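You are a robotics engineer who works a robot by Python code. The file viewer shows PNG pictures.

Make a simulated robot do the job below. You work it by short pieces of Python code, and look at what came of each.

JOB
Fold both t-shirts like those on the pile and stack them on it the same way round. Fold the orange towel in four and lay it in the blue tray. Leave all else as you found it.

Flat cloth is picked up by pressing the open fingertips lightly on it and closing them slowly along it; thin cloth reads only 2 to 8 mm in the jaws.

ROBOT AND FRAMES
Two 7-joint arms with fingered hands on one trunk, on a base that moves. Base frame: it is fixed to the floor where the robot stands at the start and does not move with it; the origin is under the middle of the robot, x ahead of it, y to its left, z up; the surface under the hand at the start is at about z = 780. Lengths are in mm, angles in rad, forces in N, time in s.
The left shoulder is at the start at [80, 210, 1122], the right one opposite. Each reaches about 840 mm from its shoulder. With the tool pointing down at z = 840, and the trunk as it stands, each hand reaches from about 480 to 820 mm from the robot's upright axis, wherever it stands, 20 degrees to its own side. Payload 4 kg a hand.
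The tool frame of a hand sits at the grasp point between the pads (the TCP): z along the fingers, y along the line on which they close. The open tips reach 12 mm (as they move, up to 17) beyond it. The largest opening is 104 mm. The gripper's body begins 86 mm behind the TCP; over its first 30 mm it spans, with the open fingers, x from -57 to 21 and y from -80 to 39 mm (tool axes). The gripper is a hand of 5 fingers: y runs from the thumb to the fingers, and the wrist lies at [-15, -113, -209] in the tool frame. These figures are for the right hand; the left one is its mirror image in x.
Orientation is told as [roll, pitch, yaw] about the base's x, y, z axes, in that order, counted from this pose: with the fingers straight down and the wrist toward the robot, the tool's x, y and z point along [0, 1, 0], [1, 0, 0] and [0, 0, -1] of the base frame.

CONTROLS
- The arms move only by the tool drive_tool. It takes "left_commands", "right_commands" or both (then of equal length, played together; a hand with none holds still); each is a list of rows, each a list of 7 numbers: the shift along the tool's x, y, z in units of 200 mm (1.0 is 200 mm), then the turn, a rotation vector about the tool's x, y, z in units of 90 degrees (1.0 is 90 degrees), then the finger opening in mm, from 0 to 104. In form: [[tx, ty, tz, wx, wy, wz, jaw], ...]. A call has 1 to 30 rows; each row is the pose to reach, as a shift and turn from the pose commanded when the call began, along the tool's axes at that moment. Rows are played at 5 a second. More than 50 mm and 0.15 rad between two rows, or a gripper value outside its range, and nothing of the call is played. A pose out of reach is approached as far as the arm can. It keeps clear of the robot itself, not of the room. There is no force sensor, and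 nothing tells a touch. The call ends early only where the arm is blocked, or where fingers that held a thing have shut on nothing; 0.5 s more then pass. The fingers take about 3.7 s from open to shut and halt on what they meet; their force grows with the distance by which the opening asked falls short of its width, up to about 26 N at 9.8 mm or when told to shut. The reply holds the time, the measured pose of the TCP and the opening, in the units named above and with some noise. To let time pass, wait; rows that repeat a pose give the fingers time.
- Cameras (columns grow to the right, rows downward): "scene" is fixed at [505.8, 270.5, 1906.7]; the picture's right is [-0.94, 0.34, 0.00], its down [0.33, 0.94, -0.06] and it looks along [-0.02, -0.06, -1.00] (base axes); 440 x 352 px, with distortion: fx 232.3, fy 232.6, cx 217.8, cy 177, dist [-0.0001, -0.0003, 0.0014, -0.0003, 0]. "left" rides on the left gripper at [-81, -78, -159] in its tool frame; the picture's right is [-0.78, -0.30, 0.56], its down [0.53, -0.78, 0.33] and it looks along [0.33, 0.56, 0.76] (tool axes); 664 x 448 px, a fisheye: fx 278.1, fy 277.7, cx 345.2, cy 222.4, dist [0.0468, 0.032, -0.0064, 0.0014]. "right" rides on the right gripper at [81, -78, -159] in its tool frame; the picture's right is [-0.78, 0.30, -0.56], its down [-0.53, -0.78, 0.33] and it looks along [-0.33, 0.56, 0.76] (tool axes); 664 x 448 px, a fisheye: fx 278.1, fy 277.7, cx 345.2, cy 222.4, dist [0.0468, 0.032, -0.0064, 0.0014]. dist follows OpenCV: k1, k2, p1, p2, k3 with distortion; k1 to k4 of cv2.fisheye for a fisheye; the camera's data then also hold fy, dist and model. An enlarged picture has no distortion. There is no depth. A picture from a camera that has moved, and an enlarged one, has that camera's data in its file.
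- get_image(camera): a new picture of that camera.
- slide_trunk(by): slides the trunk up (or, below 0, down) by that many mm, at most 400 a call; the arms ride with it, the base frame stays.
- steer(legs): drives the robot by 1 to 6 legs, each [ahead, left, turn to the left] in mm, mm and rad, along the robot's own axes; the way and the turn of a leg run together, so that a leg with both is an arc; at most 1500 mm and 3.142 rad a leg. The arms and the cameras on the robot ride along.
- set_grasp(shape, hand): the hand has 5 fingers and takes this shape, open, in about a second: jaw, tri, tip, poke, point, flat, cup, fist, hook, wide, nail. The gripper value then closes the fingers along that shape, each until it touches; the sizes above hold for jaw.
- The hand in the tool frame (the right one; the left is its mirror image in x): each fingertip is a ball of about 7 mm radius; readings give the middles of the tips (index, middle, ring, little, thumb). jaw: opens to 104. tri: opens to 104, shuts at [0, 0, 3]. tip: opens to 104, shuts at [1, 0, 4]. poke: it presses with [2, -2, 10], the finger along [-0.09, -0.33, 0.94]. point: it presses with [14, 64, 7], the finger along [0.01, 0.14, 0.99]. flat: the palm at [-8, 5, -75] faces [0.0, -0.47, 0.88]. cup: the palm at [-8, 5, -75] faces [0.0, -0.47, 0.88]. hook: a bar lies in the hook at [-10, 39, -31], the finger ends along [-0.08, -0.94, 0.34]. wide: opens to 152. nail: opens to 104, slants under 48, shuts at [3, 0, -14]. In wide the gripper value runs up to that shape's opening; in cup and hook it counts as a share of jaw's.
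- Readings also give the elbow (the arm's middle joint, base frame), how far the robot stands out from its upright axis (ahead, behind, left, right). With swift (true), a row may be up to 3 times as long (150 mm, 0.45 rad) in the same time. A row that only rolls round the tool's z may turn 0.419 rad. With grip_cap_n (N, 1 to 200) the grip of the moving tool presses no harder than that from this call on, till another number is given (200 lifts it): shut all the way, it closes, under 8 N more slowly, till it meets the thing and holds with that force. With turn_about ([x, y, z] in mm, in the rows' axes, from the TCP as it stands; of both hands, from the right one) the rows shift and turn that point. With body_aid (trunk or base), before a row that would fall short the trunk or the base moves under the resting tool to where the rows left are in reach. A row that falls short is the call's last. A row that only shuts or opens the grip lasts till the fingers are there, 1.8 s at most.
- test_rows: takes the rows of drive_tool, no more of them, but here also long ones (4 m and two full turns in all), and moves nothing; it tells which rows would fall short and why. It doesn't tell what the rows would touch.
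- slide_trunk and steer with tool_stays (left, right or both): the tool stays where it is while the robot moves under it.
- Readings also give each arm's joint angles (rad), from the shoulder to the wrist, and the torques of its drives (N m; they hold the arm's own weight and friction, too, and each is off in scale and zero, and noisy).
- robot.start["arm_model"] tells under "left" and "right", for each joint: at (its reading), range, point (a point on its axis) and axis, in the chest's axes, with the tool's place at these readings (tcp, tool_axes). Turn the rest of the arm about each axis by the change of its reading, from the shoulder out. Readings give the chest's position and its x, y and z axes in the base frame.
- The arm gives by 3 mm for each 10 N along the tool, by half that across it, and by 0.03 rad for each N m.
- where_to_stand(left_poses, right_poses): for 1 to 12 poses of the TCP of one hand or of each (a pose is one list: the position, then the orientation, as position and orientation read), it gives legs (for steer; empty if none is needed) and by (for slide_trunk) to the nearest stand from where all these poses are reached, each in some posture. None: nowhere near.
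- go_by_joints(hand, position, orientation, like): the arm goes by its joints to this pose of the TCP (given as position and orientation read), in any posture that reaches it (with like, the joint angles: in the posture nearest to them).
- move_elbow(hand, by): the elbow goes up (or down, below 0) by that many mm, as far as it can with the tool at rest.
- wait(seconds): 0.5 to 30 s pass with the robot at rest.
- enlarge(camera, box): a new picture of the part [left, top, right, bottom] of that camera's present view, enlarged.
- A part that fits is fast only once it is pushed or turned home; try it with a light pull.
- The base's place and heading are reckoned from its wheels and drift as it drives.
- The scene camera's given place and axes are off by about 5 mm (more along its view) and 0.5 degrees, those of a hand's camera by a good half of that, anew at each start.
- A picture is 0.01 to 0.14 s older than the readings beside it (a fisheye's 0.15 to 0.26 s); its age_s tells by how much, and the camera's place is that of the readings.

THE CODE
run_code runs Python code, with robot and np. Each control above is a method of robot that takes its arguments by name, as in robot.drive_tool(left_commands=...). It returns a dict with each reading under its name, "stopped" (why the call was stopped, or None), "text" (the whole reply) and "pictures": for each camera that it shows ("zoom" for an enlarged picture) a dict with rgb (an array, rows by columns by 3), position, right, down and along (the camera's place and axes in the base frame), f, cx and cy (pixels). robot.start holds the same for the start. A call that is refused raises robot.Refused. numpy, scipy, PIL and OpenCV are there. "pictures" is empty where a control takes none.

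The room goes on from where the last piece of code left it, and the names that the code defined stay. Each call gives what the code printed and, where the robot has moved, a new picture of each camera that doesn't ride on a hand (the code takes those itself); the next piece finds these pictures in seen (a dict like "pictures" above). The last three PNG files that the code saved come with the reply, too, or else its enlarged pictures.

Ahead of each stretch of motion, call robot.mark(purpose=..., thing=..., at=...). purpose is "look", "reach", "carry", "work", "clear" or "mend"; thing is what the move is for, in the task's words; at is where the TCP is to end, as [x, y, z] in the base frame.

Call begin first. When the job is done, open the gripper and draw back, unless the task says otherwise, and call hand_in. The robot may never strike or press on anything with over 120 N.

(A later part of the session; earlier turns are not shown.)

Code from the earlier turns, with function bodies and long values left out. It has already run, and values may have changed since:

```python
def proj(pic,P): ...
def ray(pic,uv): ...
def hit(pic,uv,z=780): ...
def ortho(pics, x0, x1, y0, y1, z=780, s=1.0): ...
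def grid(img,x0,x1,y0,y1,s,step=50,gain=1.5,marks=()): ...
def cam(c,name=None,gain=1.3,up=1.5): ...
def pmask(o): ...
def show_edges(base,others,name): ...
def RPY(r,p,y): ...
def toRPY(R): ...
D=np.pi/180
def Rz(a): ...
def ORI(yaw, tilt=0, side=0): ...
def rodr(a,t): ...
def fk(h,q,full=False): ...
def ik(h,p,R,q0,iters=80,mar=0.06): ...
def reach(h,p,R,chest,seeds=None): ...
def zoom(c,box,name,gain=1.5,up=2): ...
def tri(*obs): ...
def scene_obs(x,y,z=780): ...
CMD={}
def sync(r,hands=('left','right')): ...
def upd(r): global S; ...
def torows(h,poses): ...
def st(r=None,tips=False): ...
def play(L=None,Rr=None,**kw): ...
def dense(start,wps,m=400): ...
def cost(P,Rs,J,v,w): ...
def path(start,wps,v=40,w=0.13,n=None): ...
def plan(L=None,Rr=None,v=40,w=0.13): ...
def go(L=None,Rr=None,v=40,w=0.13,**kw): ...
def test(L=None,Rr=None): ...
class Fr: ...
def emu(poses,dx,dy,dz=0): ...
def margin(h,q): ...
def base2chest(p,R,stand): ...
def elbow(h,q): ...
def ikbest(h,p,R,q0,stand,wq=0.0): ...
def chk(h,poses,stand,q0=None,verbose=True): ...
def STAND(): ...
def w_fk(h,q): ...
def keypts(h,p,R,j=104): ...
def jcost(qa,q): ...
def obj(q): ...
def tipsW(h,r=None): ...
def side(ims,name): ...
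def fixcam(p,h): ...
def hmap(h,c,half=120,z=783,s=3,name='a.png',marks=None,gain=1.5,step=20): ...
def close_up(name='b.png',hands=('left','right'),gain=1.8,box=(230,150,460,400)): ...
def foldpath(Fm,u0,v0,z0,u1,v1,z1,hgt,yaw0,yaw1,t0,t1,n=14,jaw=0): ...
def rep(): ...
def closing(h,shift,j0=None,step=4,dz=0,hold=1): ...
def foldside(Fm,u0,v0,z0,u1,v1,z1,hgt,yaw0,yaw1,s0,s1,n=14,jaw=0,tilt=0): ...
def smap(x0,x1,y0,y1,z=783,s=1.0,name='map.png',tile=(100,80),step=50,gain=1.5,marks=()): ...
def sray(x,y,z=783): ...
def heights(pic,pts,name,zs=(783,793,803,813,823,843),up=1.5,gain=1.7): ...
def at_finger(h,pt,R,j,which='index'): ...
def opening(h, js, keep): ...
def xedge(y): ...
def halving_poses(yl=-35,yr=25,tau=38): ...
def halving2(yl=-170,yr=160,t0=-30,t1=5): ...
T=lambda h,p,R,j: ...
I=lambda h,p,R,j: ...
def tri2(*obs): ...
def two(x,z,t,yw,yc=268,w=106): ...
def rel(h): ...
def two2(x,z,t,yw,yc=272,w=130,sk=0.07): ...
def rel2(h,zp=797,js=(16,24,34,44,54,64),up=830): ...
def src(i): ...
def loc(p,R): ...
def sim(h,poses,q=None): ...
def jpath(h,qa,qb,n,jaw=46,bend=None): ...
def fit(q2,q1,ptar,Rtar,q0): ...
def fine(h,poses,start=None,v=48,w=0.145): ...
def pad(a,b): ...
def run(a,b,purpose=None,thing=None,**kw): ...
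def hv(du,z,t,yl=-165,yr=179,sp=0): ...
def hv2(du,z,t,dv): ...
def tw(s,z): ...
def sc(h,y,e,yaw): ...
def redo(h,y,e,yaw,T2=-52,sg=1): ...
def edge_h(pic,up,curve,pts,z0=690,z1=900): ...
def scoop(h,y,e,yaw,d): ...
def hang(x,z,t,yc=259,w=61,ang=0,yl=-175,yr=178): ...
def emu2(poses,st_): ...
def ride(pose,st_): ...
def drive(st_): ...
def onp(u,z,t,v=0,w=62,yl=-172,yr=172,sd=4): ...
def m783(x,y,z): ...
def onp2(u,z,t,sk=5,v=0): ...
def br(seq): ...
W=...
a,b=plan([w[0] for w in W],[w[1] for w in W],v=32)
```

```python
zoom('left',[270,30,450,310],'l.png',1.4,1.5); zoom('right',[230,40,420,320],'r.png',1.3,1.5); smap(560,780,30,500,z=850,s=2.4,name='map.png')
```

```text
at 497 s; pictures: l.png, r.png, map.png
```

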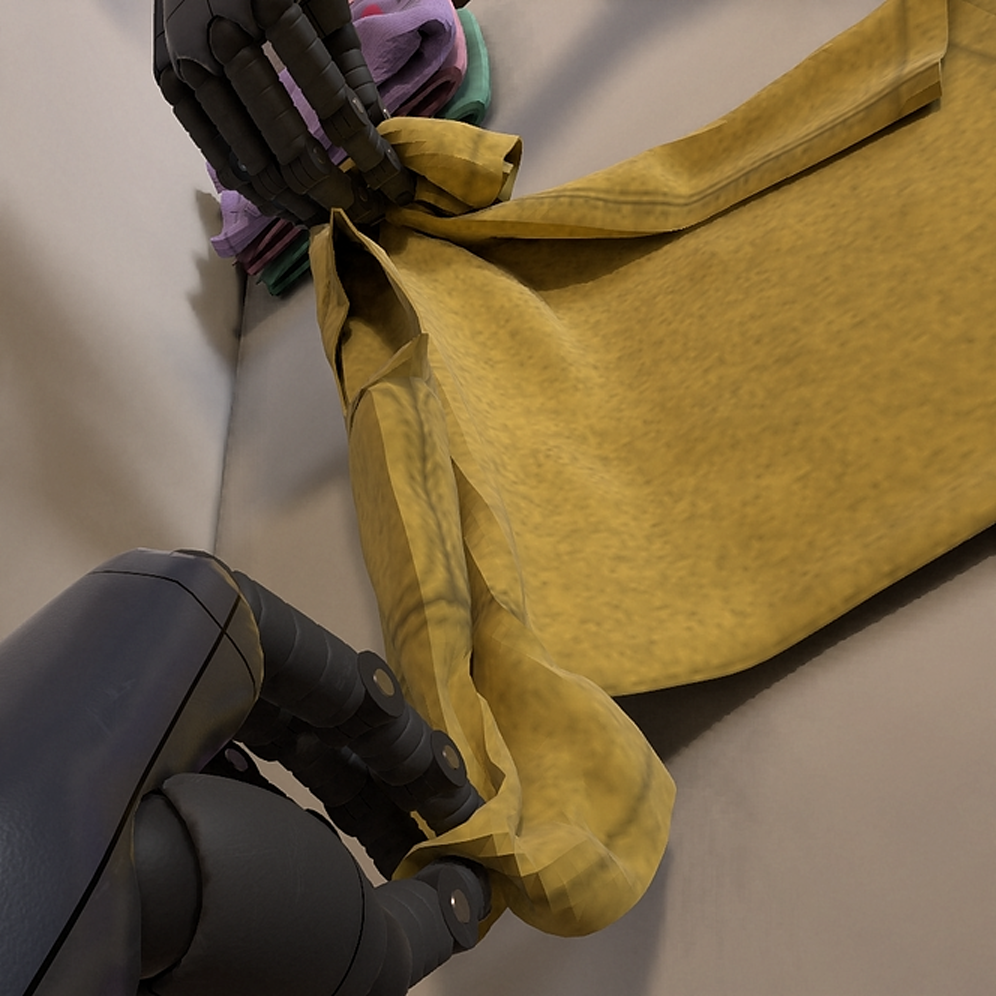

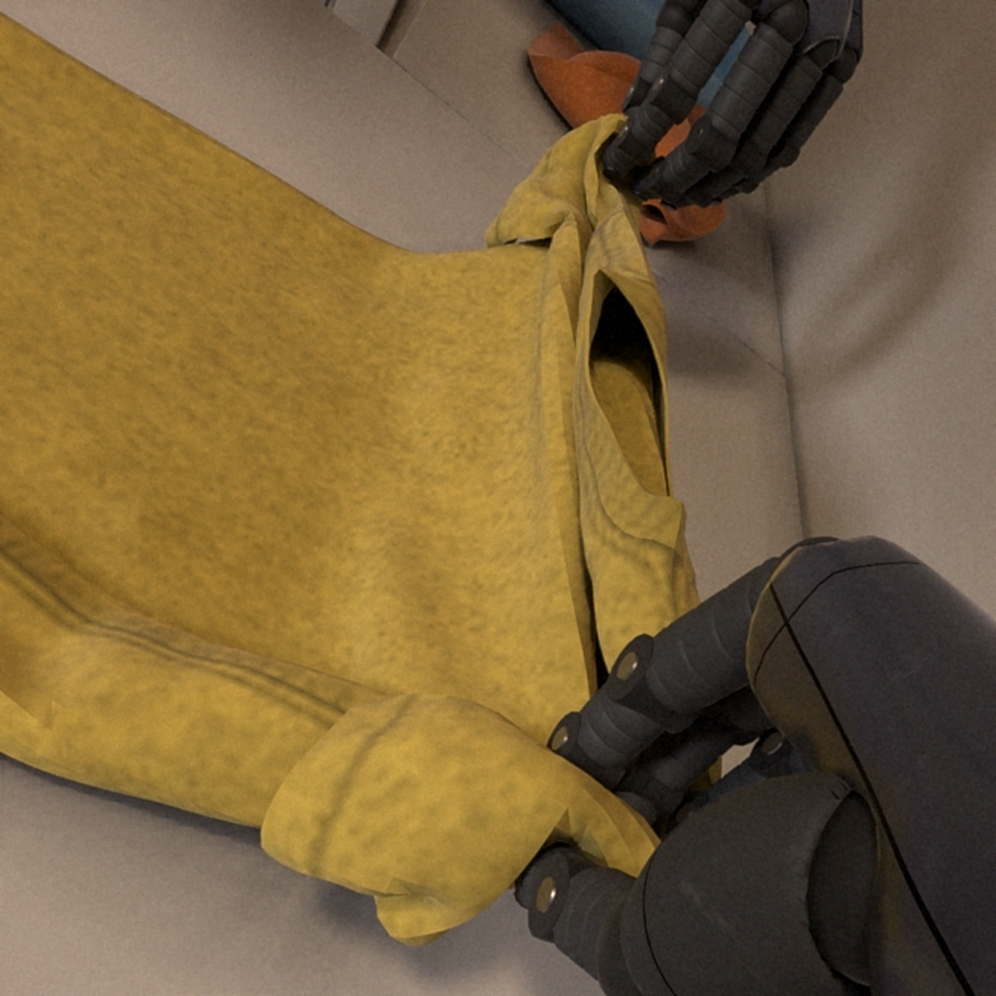

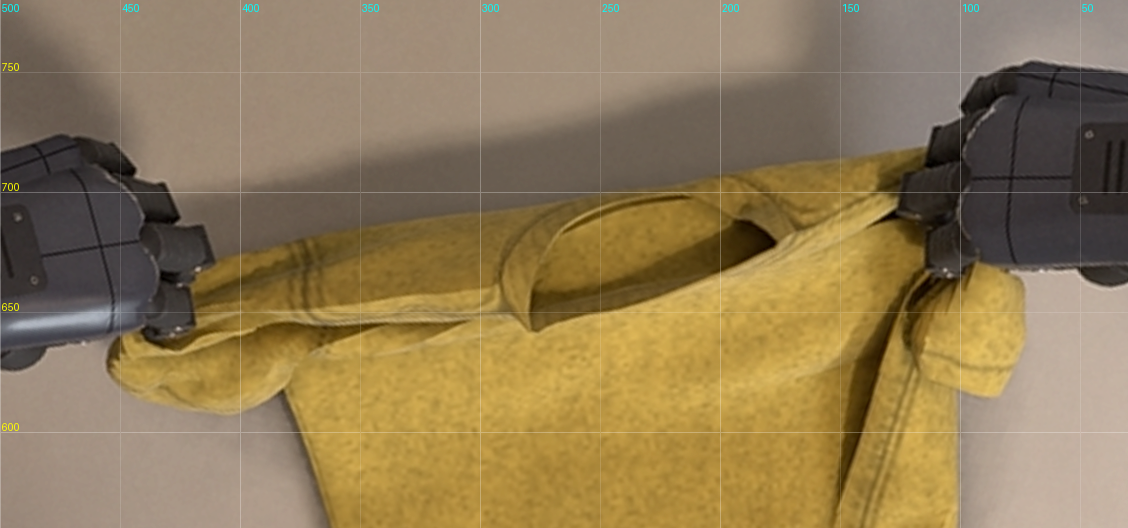

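```python
for yw,tl in ((150,-15),(140,-10),(130,0),(120,0),(160,-25)):
    a,b=plan([(np.array([700,447,835.]),ORI(-72,5),0),(np.array([732,448,800.]),ORI(-70,2),0)],[(np.array([700,90,838.]),ORI((84+yw)/2,tl/2),0),(np.array([715,90,802.]),ORI(yw,tl),0)],v=22)
    print(yw,tl,len(a),test(a,b)[:220].replace('\n',' | '))
```

```text
150 -15 10 right hand would fall short: row 6, 7, 8, 9, 10 (row 6: joint 4 at its end (1 is at the shoulder); short by 8.0 mm and 0.122 rad; no clear posture reaches the last pose from here; it does with the base 100.0 mm ahead and
140 -10 8 right hand would fall short: row 5, 6, 7, 8 (row 5: joint 4 at its end (1 is at the shoulder); short by 9.0 mm and 0.122 rad; no clear posture reaches the last pose from here; it does with the base 100.0 mm ahead and 0.0
130 0 7 right hand would fall short: row 4, 5, 6, 7 (row 4: joint 4 at its end (1 is at the shoulder); short by 7.0 mm and 0.052 rad; no clear posture reaches the last pose from here; it does with the base 100.0 mm ahead and 0.0
120 0 6 right hand would fall short: row 4, 5, 6 (row 4: joint 4 at its end (1 is at the shoulder); short by 8.0 mm and 0.052 rad; no clear posture reaches the last pose from here; it does with the base 100.0 mm ahead and 0.0 to
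160 -25 12 every row is in reach | left fingertips at the last pose, as now bent (base frame): [[732.0, 438.0, 797.0], [748.0, 443.0, 797.0], [762.0, 453.0, 800.0], [777.0, 457.0, 812.0], [732.0, 454.0, 798.0]] | right fingertips at th
at 497 s; pictures: scene
```

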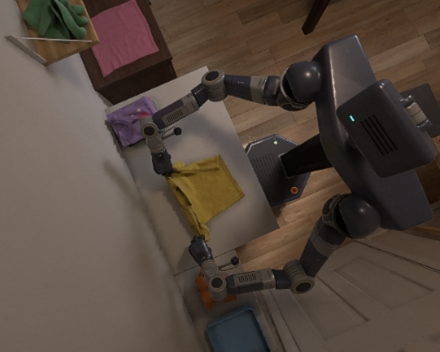

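```python
a,b=plan([(np.array([690,446,835.]),ORI(-72,5),0),(np.array([722,447,800.]),ORI(-70,2),0)],[(np.array([695,90,838.]),ORI(122,-12),0),(np.array([710,90,803.]),ORI(160,-25),0)],v=22)
if run(a,b,'work','yellow t-shirt',):
    rep(); cam('left','l.png'); cam('right','r.png'); smap(250,880,-30,560,s=1.5,name='map.png')
```

```text
12 rows
l z 799.3 err [ 2.8  0.4 -0.7] g 7.3 tipz [796.3 796.4 799.3 811.  798.9] tq [0.23, 15.78, 2.95, 2.95, 0.49, 0.21, 0.03]
r z 801.8 err [ 2.4  0.  -1.2] g 6.2 tipz [793.7 796.5 799.2 809.8 803.8] tq [1.34, 16.12, 1.89, 0.96, -0.01, -0.1, 0.16]
at 500 s; pictures: scene, l.png, r.png, map.png
```

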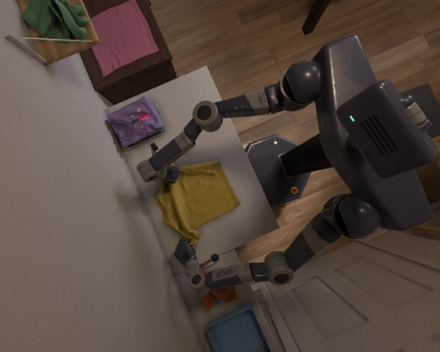

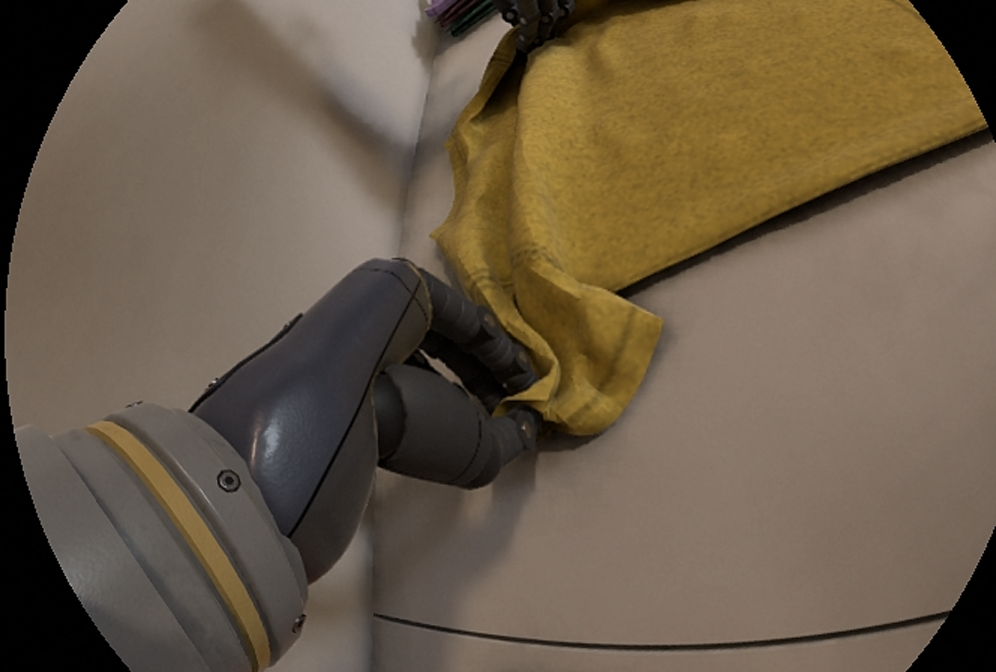

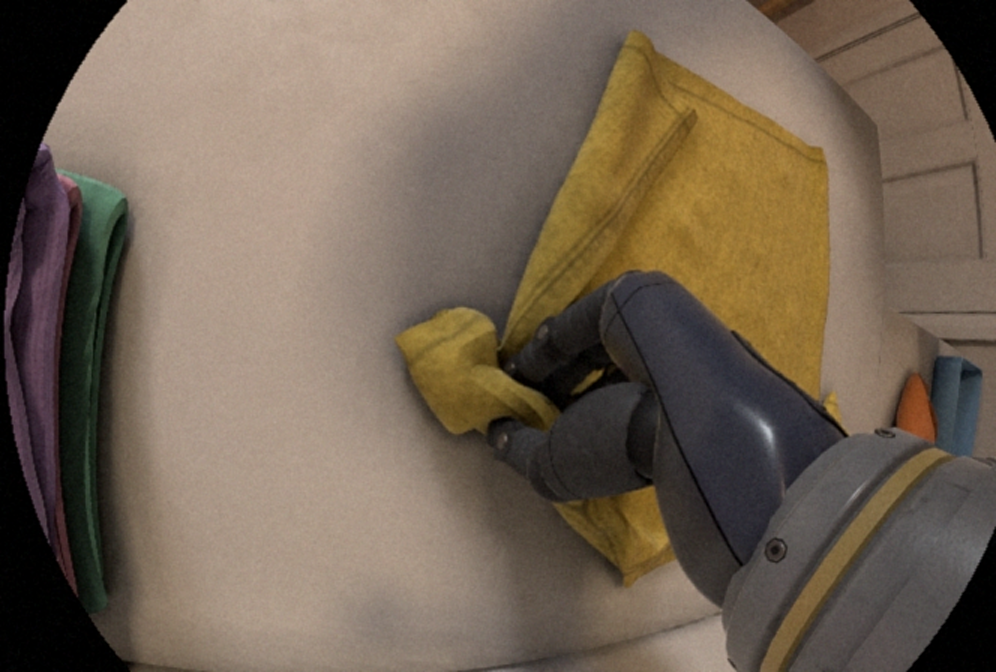

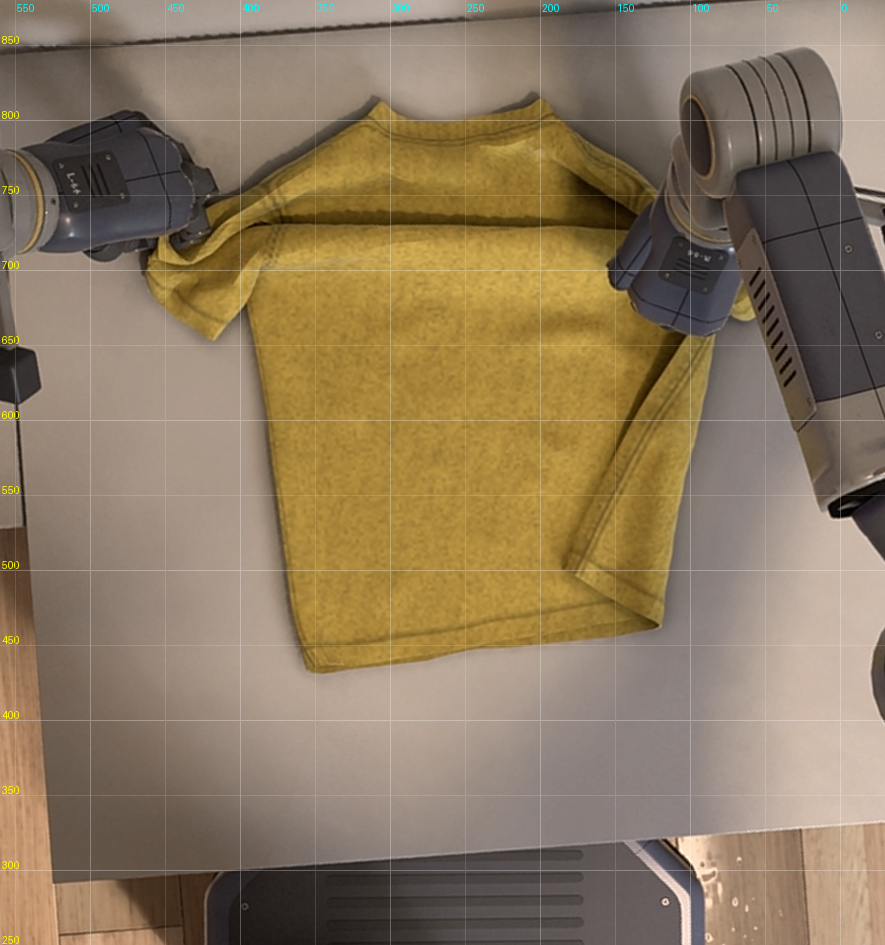

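```python
a=rel2('left',zp=795,js=(16,24,34,44,54),up=828)
ix=tipsW('right')[0]
b=[I('right',ix+[dx,0,dz],ORI(160,t),j) for dx,dz,t,j in [(0,0,-23,16),(0,0,-19,26),(0,0,-15,36),(0,2,-14,46),(-3,14,-16,50),(-10,40,-18,50)]]
a+=path(a[-1],[(np.array([620,440,875.]),ORI(-78,2),50),(np.array([476,318,840.]),ORI(-85,0.5),50)],v=42)
b+=path(b[-1],[(np.array([610,125,878.]),ORI(125,-8),50),(np.array([501,175,842.]),ORI(95,0.5),50)],v=42,w=0.14)
if run(a,b,'clear','yellow t-shirt'):
    rep(); cam('left','l.png'); cam('right','r.png'); smap(250,880,-30,560,s=1.5,name='map.png')
```

```text
NOT PLAYED right hand would fall short: row 2, 3, 4, 5, 6 (row 2: joint 4 at its end (1 is at the shoulder); short by 7.0 mm and 0.07 rad; another posture of the arm reaches the last pose; with body_aid the robot looks for a place from which the rows are in reach)
at 500 s; pictures: scene
```

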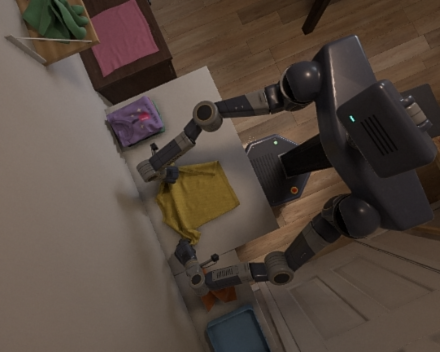

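```python
b=[I('right',ix+[dx,0,dz],ORI(160,t),j) for dx,dz,t,j in [(0,0,-26,16),(0,0,-27,26),(-2,0,-28,34),(-4,2,-29,42),(-8,14,-29,46),(-16,40,-28,48)]]
b+=path(b[-1],[(np.array([610,125,878.]),ORI(125,-14),50),(np.array([501,175,842.]),ORI(95,0.5),50)],v=42,w=0.14)
if run(a,b,'clear','yellow t-shirt'):
    rep(); cam('left','l.png'); cam('right','r.png'); smap(250,880,-30,560,s=1.5,name='map.png')
```

```text
15 rows
l z 840.0 err [ 2.5 -0.1  0. ] g 49.9 tipz [836.3 836.2 840.4 851.8 837. ] tq [-0.32, 7.27, 4.29, 2.95, 0.42, 0.67, 0.02]
r z 841.7 err [ 1.5 -0.3 -0.3] g 49.1 tipz [838.3 837.6 841.8 854.3 837.9] tq [1.01, 9.4, 4.74, 4.0, 0.69, 0.46, 0.17]
at 504 s; pictures: scene, l.png, r.png, map.png
```

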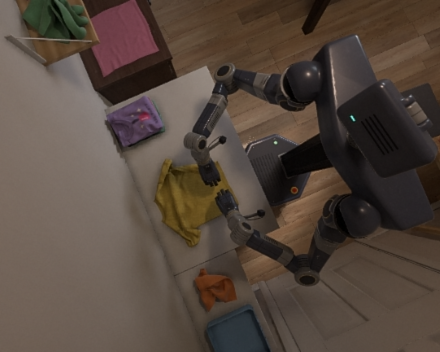

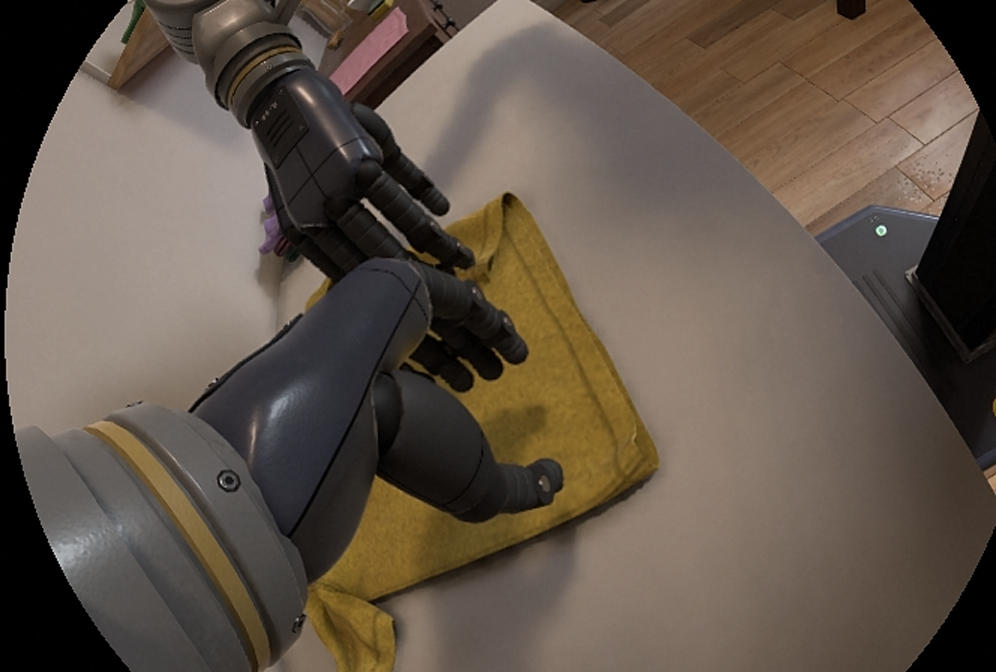

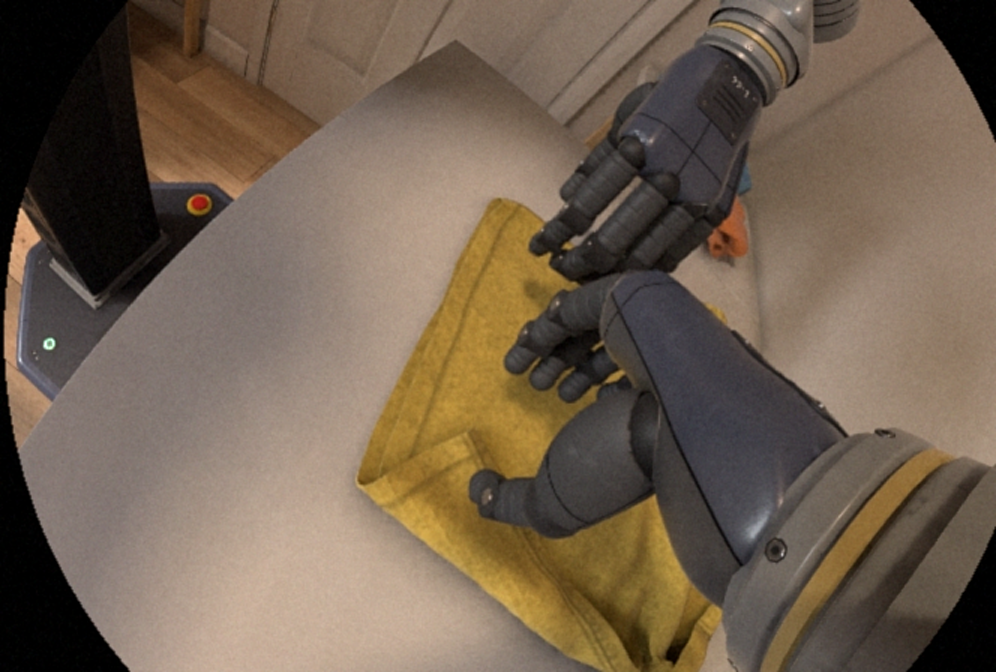

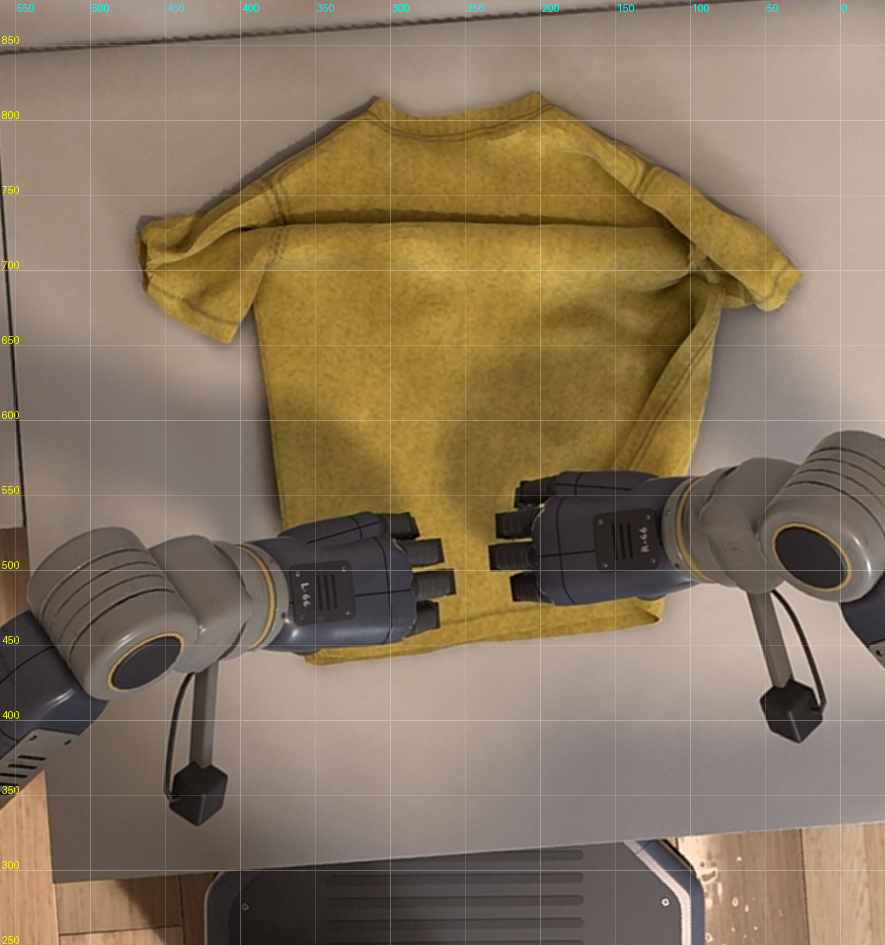

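```python
Rl=ORI(-85,0.5); Rr=ORI(95,0.5)
a=[(np.array([475,316,z]),Rl,50) for z in (818,801,792.5)]; b=[(np.array([499,176,z]),Rr,50) for z in (820,802,792.8)]
a+=path(a[-1],[(np.array([395,310,792.5]),Rl,50)],n=6); b+=path(b[-1],[(np.array([414,170,792.8]),Rr,50)],n=6)
if run(a,b,'work','yellow t-shirt hem'):
    rep(); smap(250,880,-30,560,s=1.5,name='map.png')
```

```text
9 rows
l z 793.8 err [ 2.4 -0.5  1.3] g 50.7 tipz [789.5 790.  794.3 805.7 789. ] tq [-0.75, 4.43, 2.7, 3.13, 0.41, 0.35, 0.1]
r z 794.6 err [2.7 0.  1.8] g 49.4 tipz [791.1 790.5 794.7 807.3 791.4] tq [0.86, 5.3, 2.0, 3.32, 0.49, -0.09, 0.22]
at 507 s; pictures: scene, map.png
```

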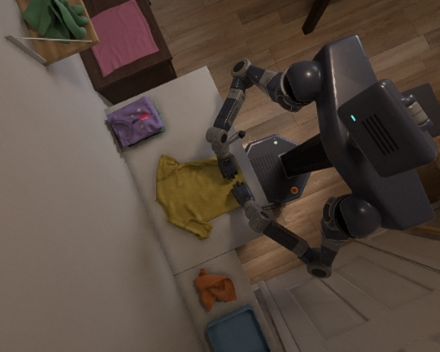

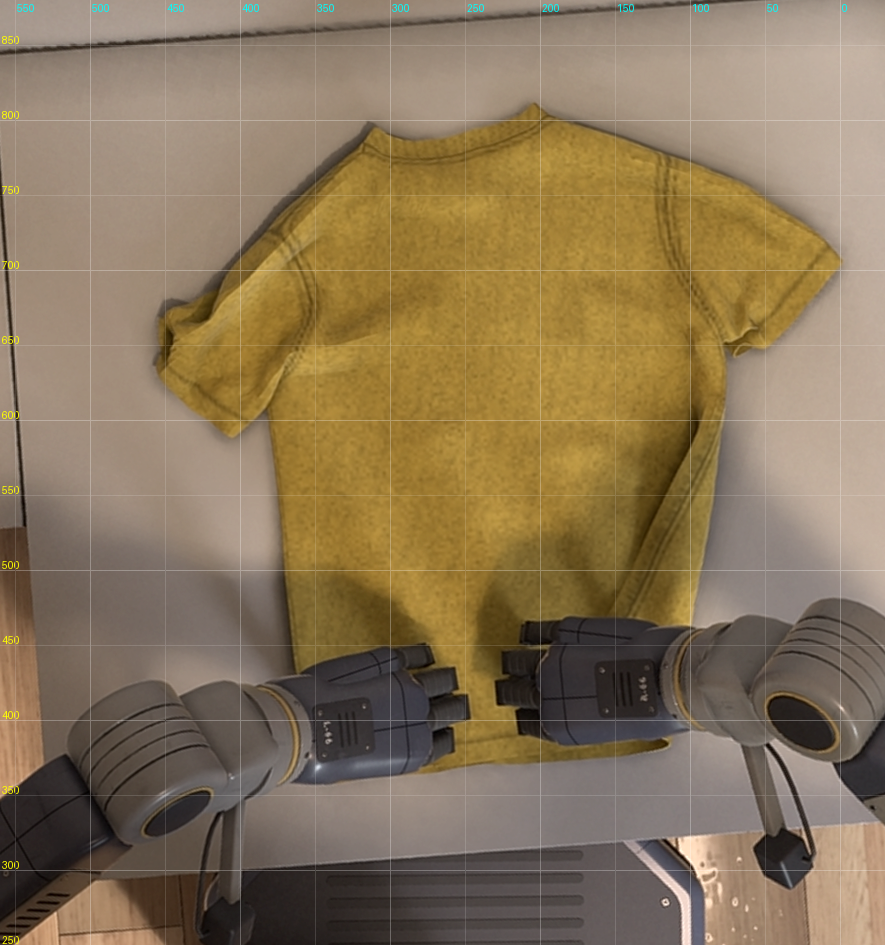

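```python
a=path(CMD['left'],[(np.array([321,306,792.5]),Rl,50)],n=5); b=path(CMD['right'],[(np.array([336,166,792.8]),Rr,50)],n=5)
a+=[(np.array([321,306,806.]),Rl,50)]; b+=[(np.array([336,166,808.]),Rr,50)]
b2=path(b[-1],[(np.array([350,150,850.]),ORI(92,2),50),(np.array([500,70,885.]),ORI(75,2),48),(np.array([625,35,868.]),ORI(60,0),46)],v=45)
a2=path(a[-1],[(np.array([330,312,850.]),ORI(-85,0),52),(np.array([360,335,885.]),ORI(-84,-6),56)],n=5)
if run(a+a2,b+b2,'work','yellow t-shirt'):
    rep(); cam('left','l.png'); cam('right','r.png'); smap(230,800,-50,530,s=1.6,name='map.png')
```

```text
14 rows
l z 884.2 err [ 3.1 -0.5 -0.8] g 55.1 tipz [876.3 876.3 879.6 892.1 885.3] tq [-0.16, 5.34, 3.28, 2.19, 0.23, 0.77, -0.04]
r z 867.0 err [ 1.5 -0.2 -1. ] g 46.0 tipz [863.6 863.1 866.9 879.  864.4] tq [1.55, 11.61, 4.96, 3.67, 0.49, 0.66, 0.17]
at 511 s; pictures: scene, l.png, r.png, map.png
```

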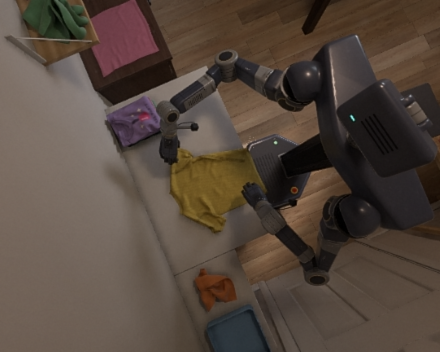

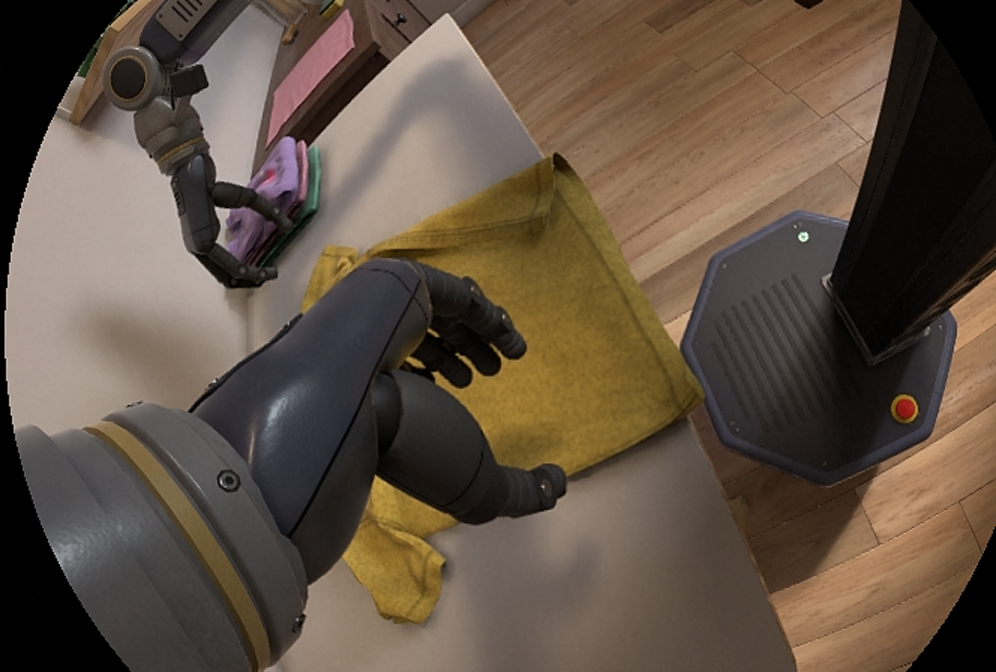

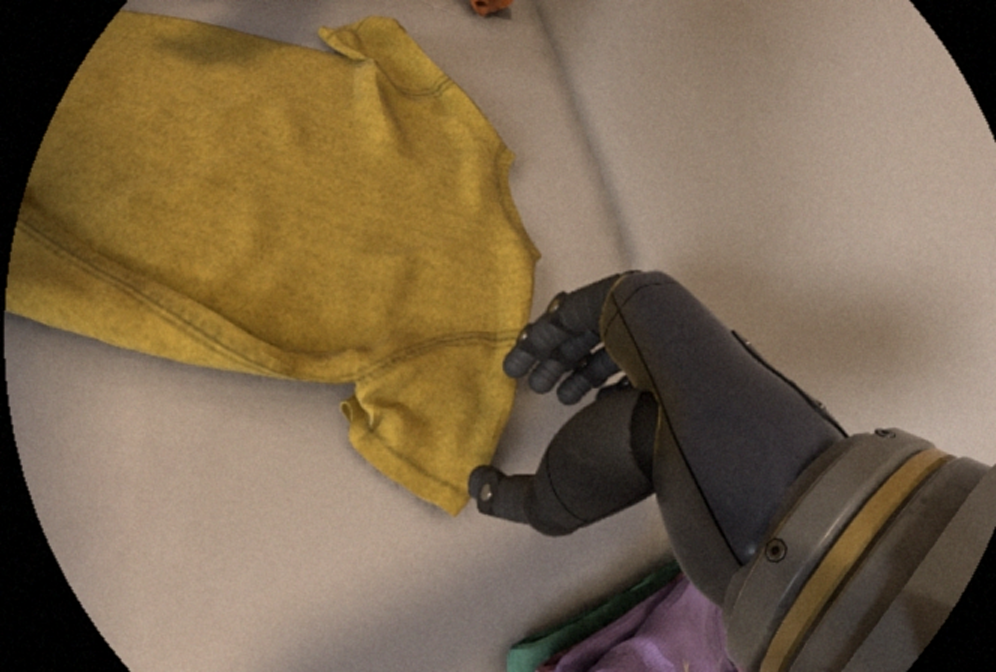

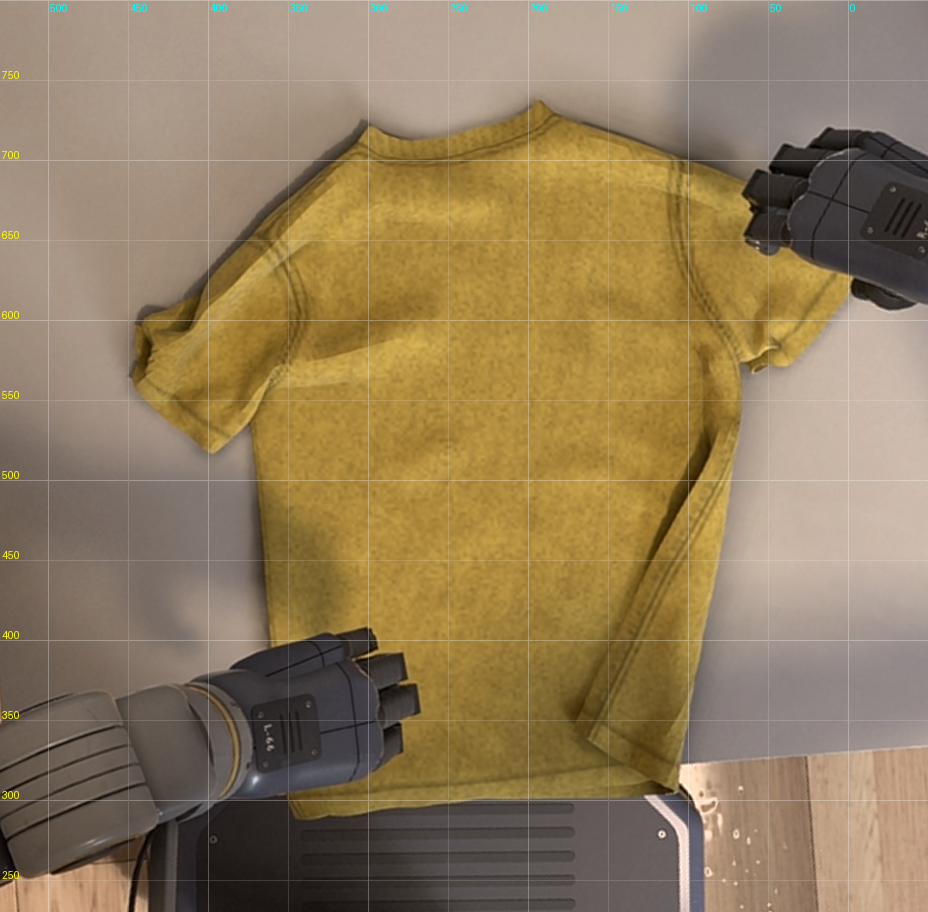

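```python
F=Fr((297,195),6.6); V3=np.r_[F.v,0]; U3=np.r_[F.u,0]
mk=[F.P(u,v,783) for u in (250,300,350,400) for v in (-86,-190)]
side([hmap('right',(630,70),half=100,z=786,name=None,marks=mk),hmap('left',(340,320),half=100,z=783,name=None,marks=[F.P(0,86,783),F.P(0,160,783),F.P(100,86,783)])],'a.png')
smap(480,760,270,480,s=3,step=20,tile=(70,60),z=788)
```

```text
at 511 s; pictures: a.png, map.png
```

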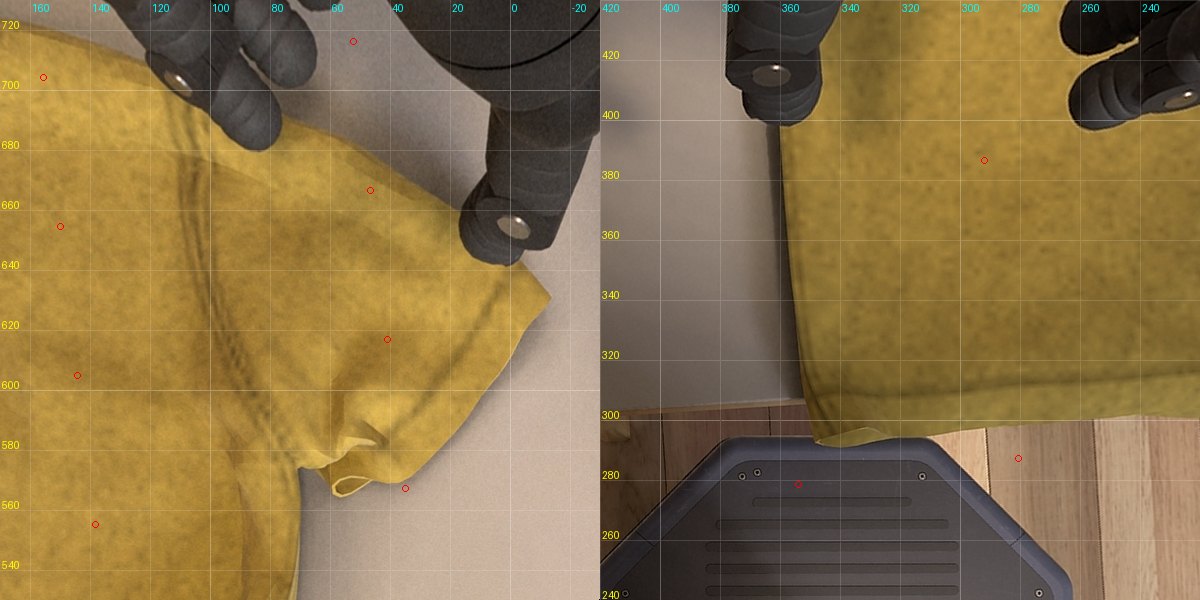

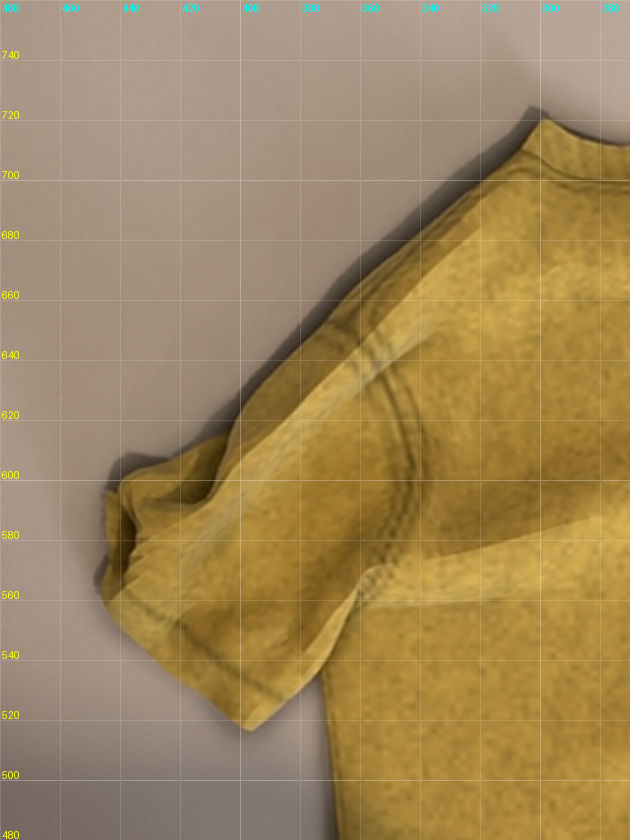

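```python
YR=64; Pp=np.array([641,36,791.]); dl=np.array([np.cos(YR*D),np.sin(YR*D),0])
b=path(CMD['right'],[(Pp+[-2,0,30],ORI(YR,0),46),(Pp+[0,0,8],ORI(YR,0),46)],v=24)+[(Pp,ORI(YR,0),46)]
cl=[]
for i in range(1,13):
    f=i/12; g=min(1,f*46/42); cl.append((Pp+dl*17*g,ORI(YR,0),46*(1-f)))
cl.append(cl[-1])
print(F.uv(cl[-1][0]),F.uv(keypts('right',*b[-1])[0]))
W=[(F.P(334,-168,818),ORI(72,-3),0),(F.P(335,-146,846),ORI(80,-8),0),(F.P(336,-112,862),ORI(88,-14),0),(F.P(336,-78,860),ORI(96,-21),0),(F.P(336,-48,844),ORI(103,-27),0),(F.P(336,-27,820),ORI(108,-30),0)]
arc=path(cl[-1],W,v=17,w=0.1)
print(test(None,b+cl+arc).split('\n')[0])
if run(None,b+cl,'reach','yellow t-shirt right sleeve',grip_cap_n=8):
    rep()
    if run(None,arc,'work','yellow t-shirt'):
        rep(); cam('left','l.png'); cam('right','r.png'); smap(230,800,-50,530,s=1.6,name='map.png')
```

```text
[ 332.6 -183.2] [ 334.6 -169. ]
every row is in reach
17 rows
l z 884.1 err [ 2.7 -0.1 -0.9] g 55.1 tipz [876.2 876.3 879.5 892.1 885.2] tq [-0.31, 4.9, 3.01, 2.36, 0.16, 0.68, 0.02]
r z 792.3 err [ 1.6 -0.3  1.3] g 11.2 tipz [788.5 789.1 793.  804.4 790.5] tq [0.98, 11.08, 3.3, 2.82, 0.1, 0.3, 0.09]
13 rows
l z 884.0 err [ 2.9  0.4 -1. ] g 55.1 tipz [876.1 876.2 879.4 892.  885.1] tq [-0.28, 4.82, 3.06, 2.43, 0.17, 0.7, 0.01]
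r z 819.1 err [ 1.2  0.3 -0.9] g 7.5 tipz [811.3 812.  815.4 825.7 821. ] tq [1.53, 15.85, 4.31, 2.24, 0.17, 0.23, 0.17]
at 518 s; pictures: scene, l.png, r.png, map.png
```

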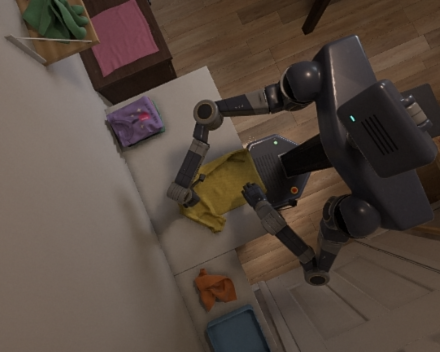

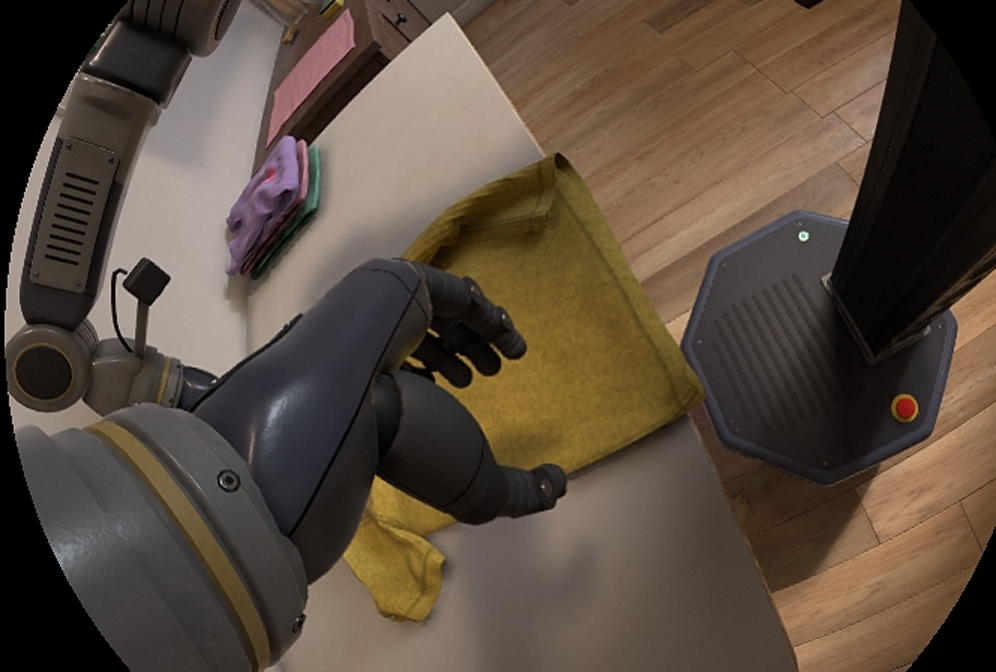

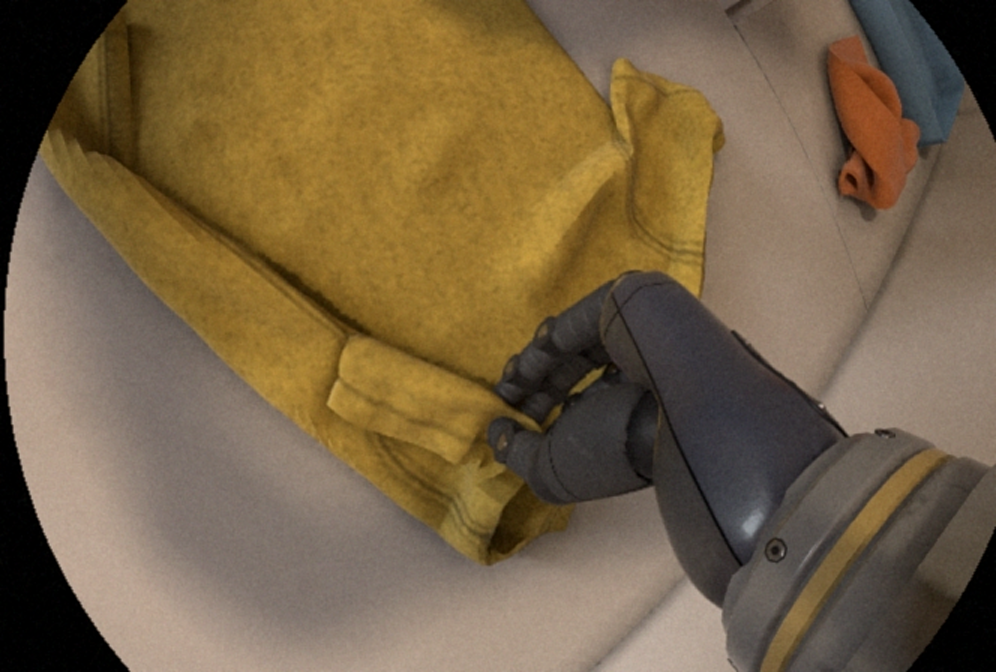

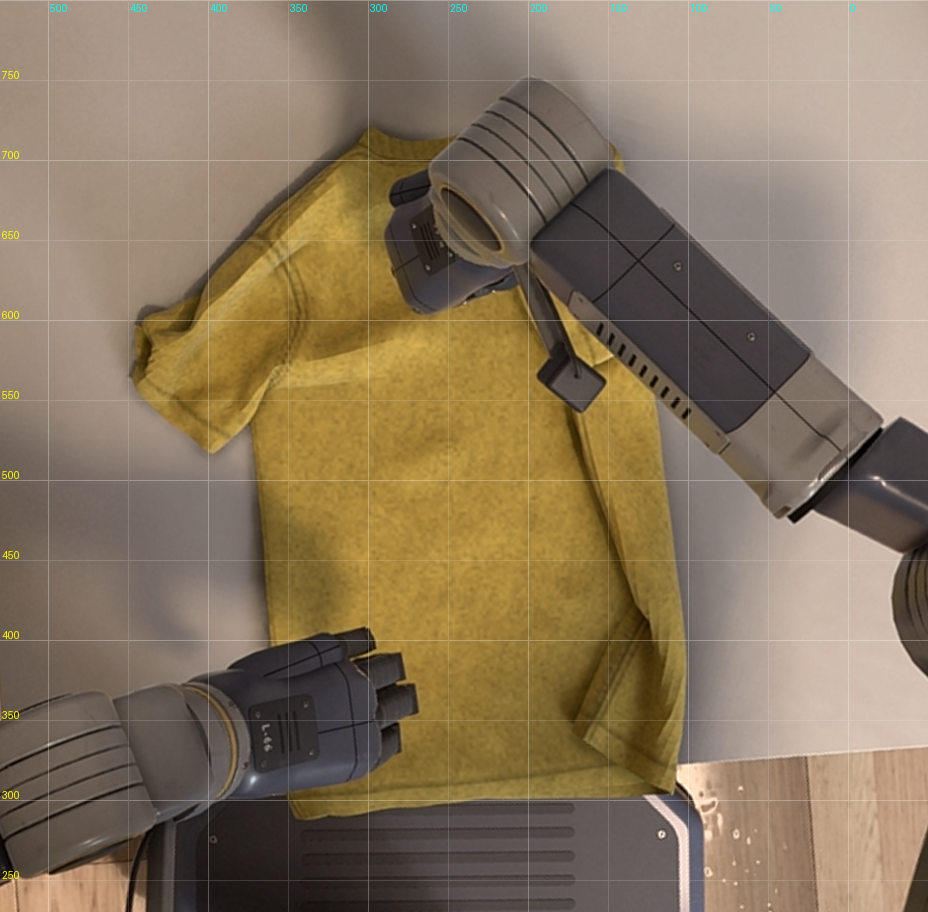

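```python
mk=[F.P(u,v,795) for u in (50,100,150,200,250,300,350,400) for v in (-86,0)]
side([hmap('right',(600,170),half=130,z=795,s=2.5,name=None,marks=mk),hmap('left',(420,170),half=130,z=795,s=2.5,name=None,marks=mk)],'a.png')
zoom('right',[20,20,260,260],'r.png',1.5,1.2); zoom('left',[250,80,410,240],'l.png',1.6,1.2)
```

```text
at 518 s; pictures: a.png, r.png, l.png
```

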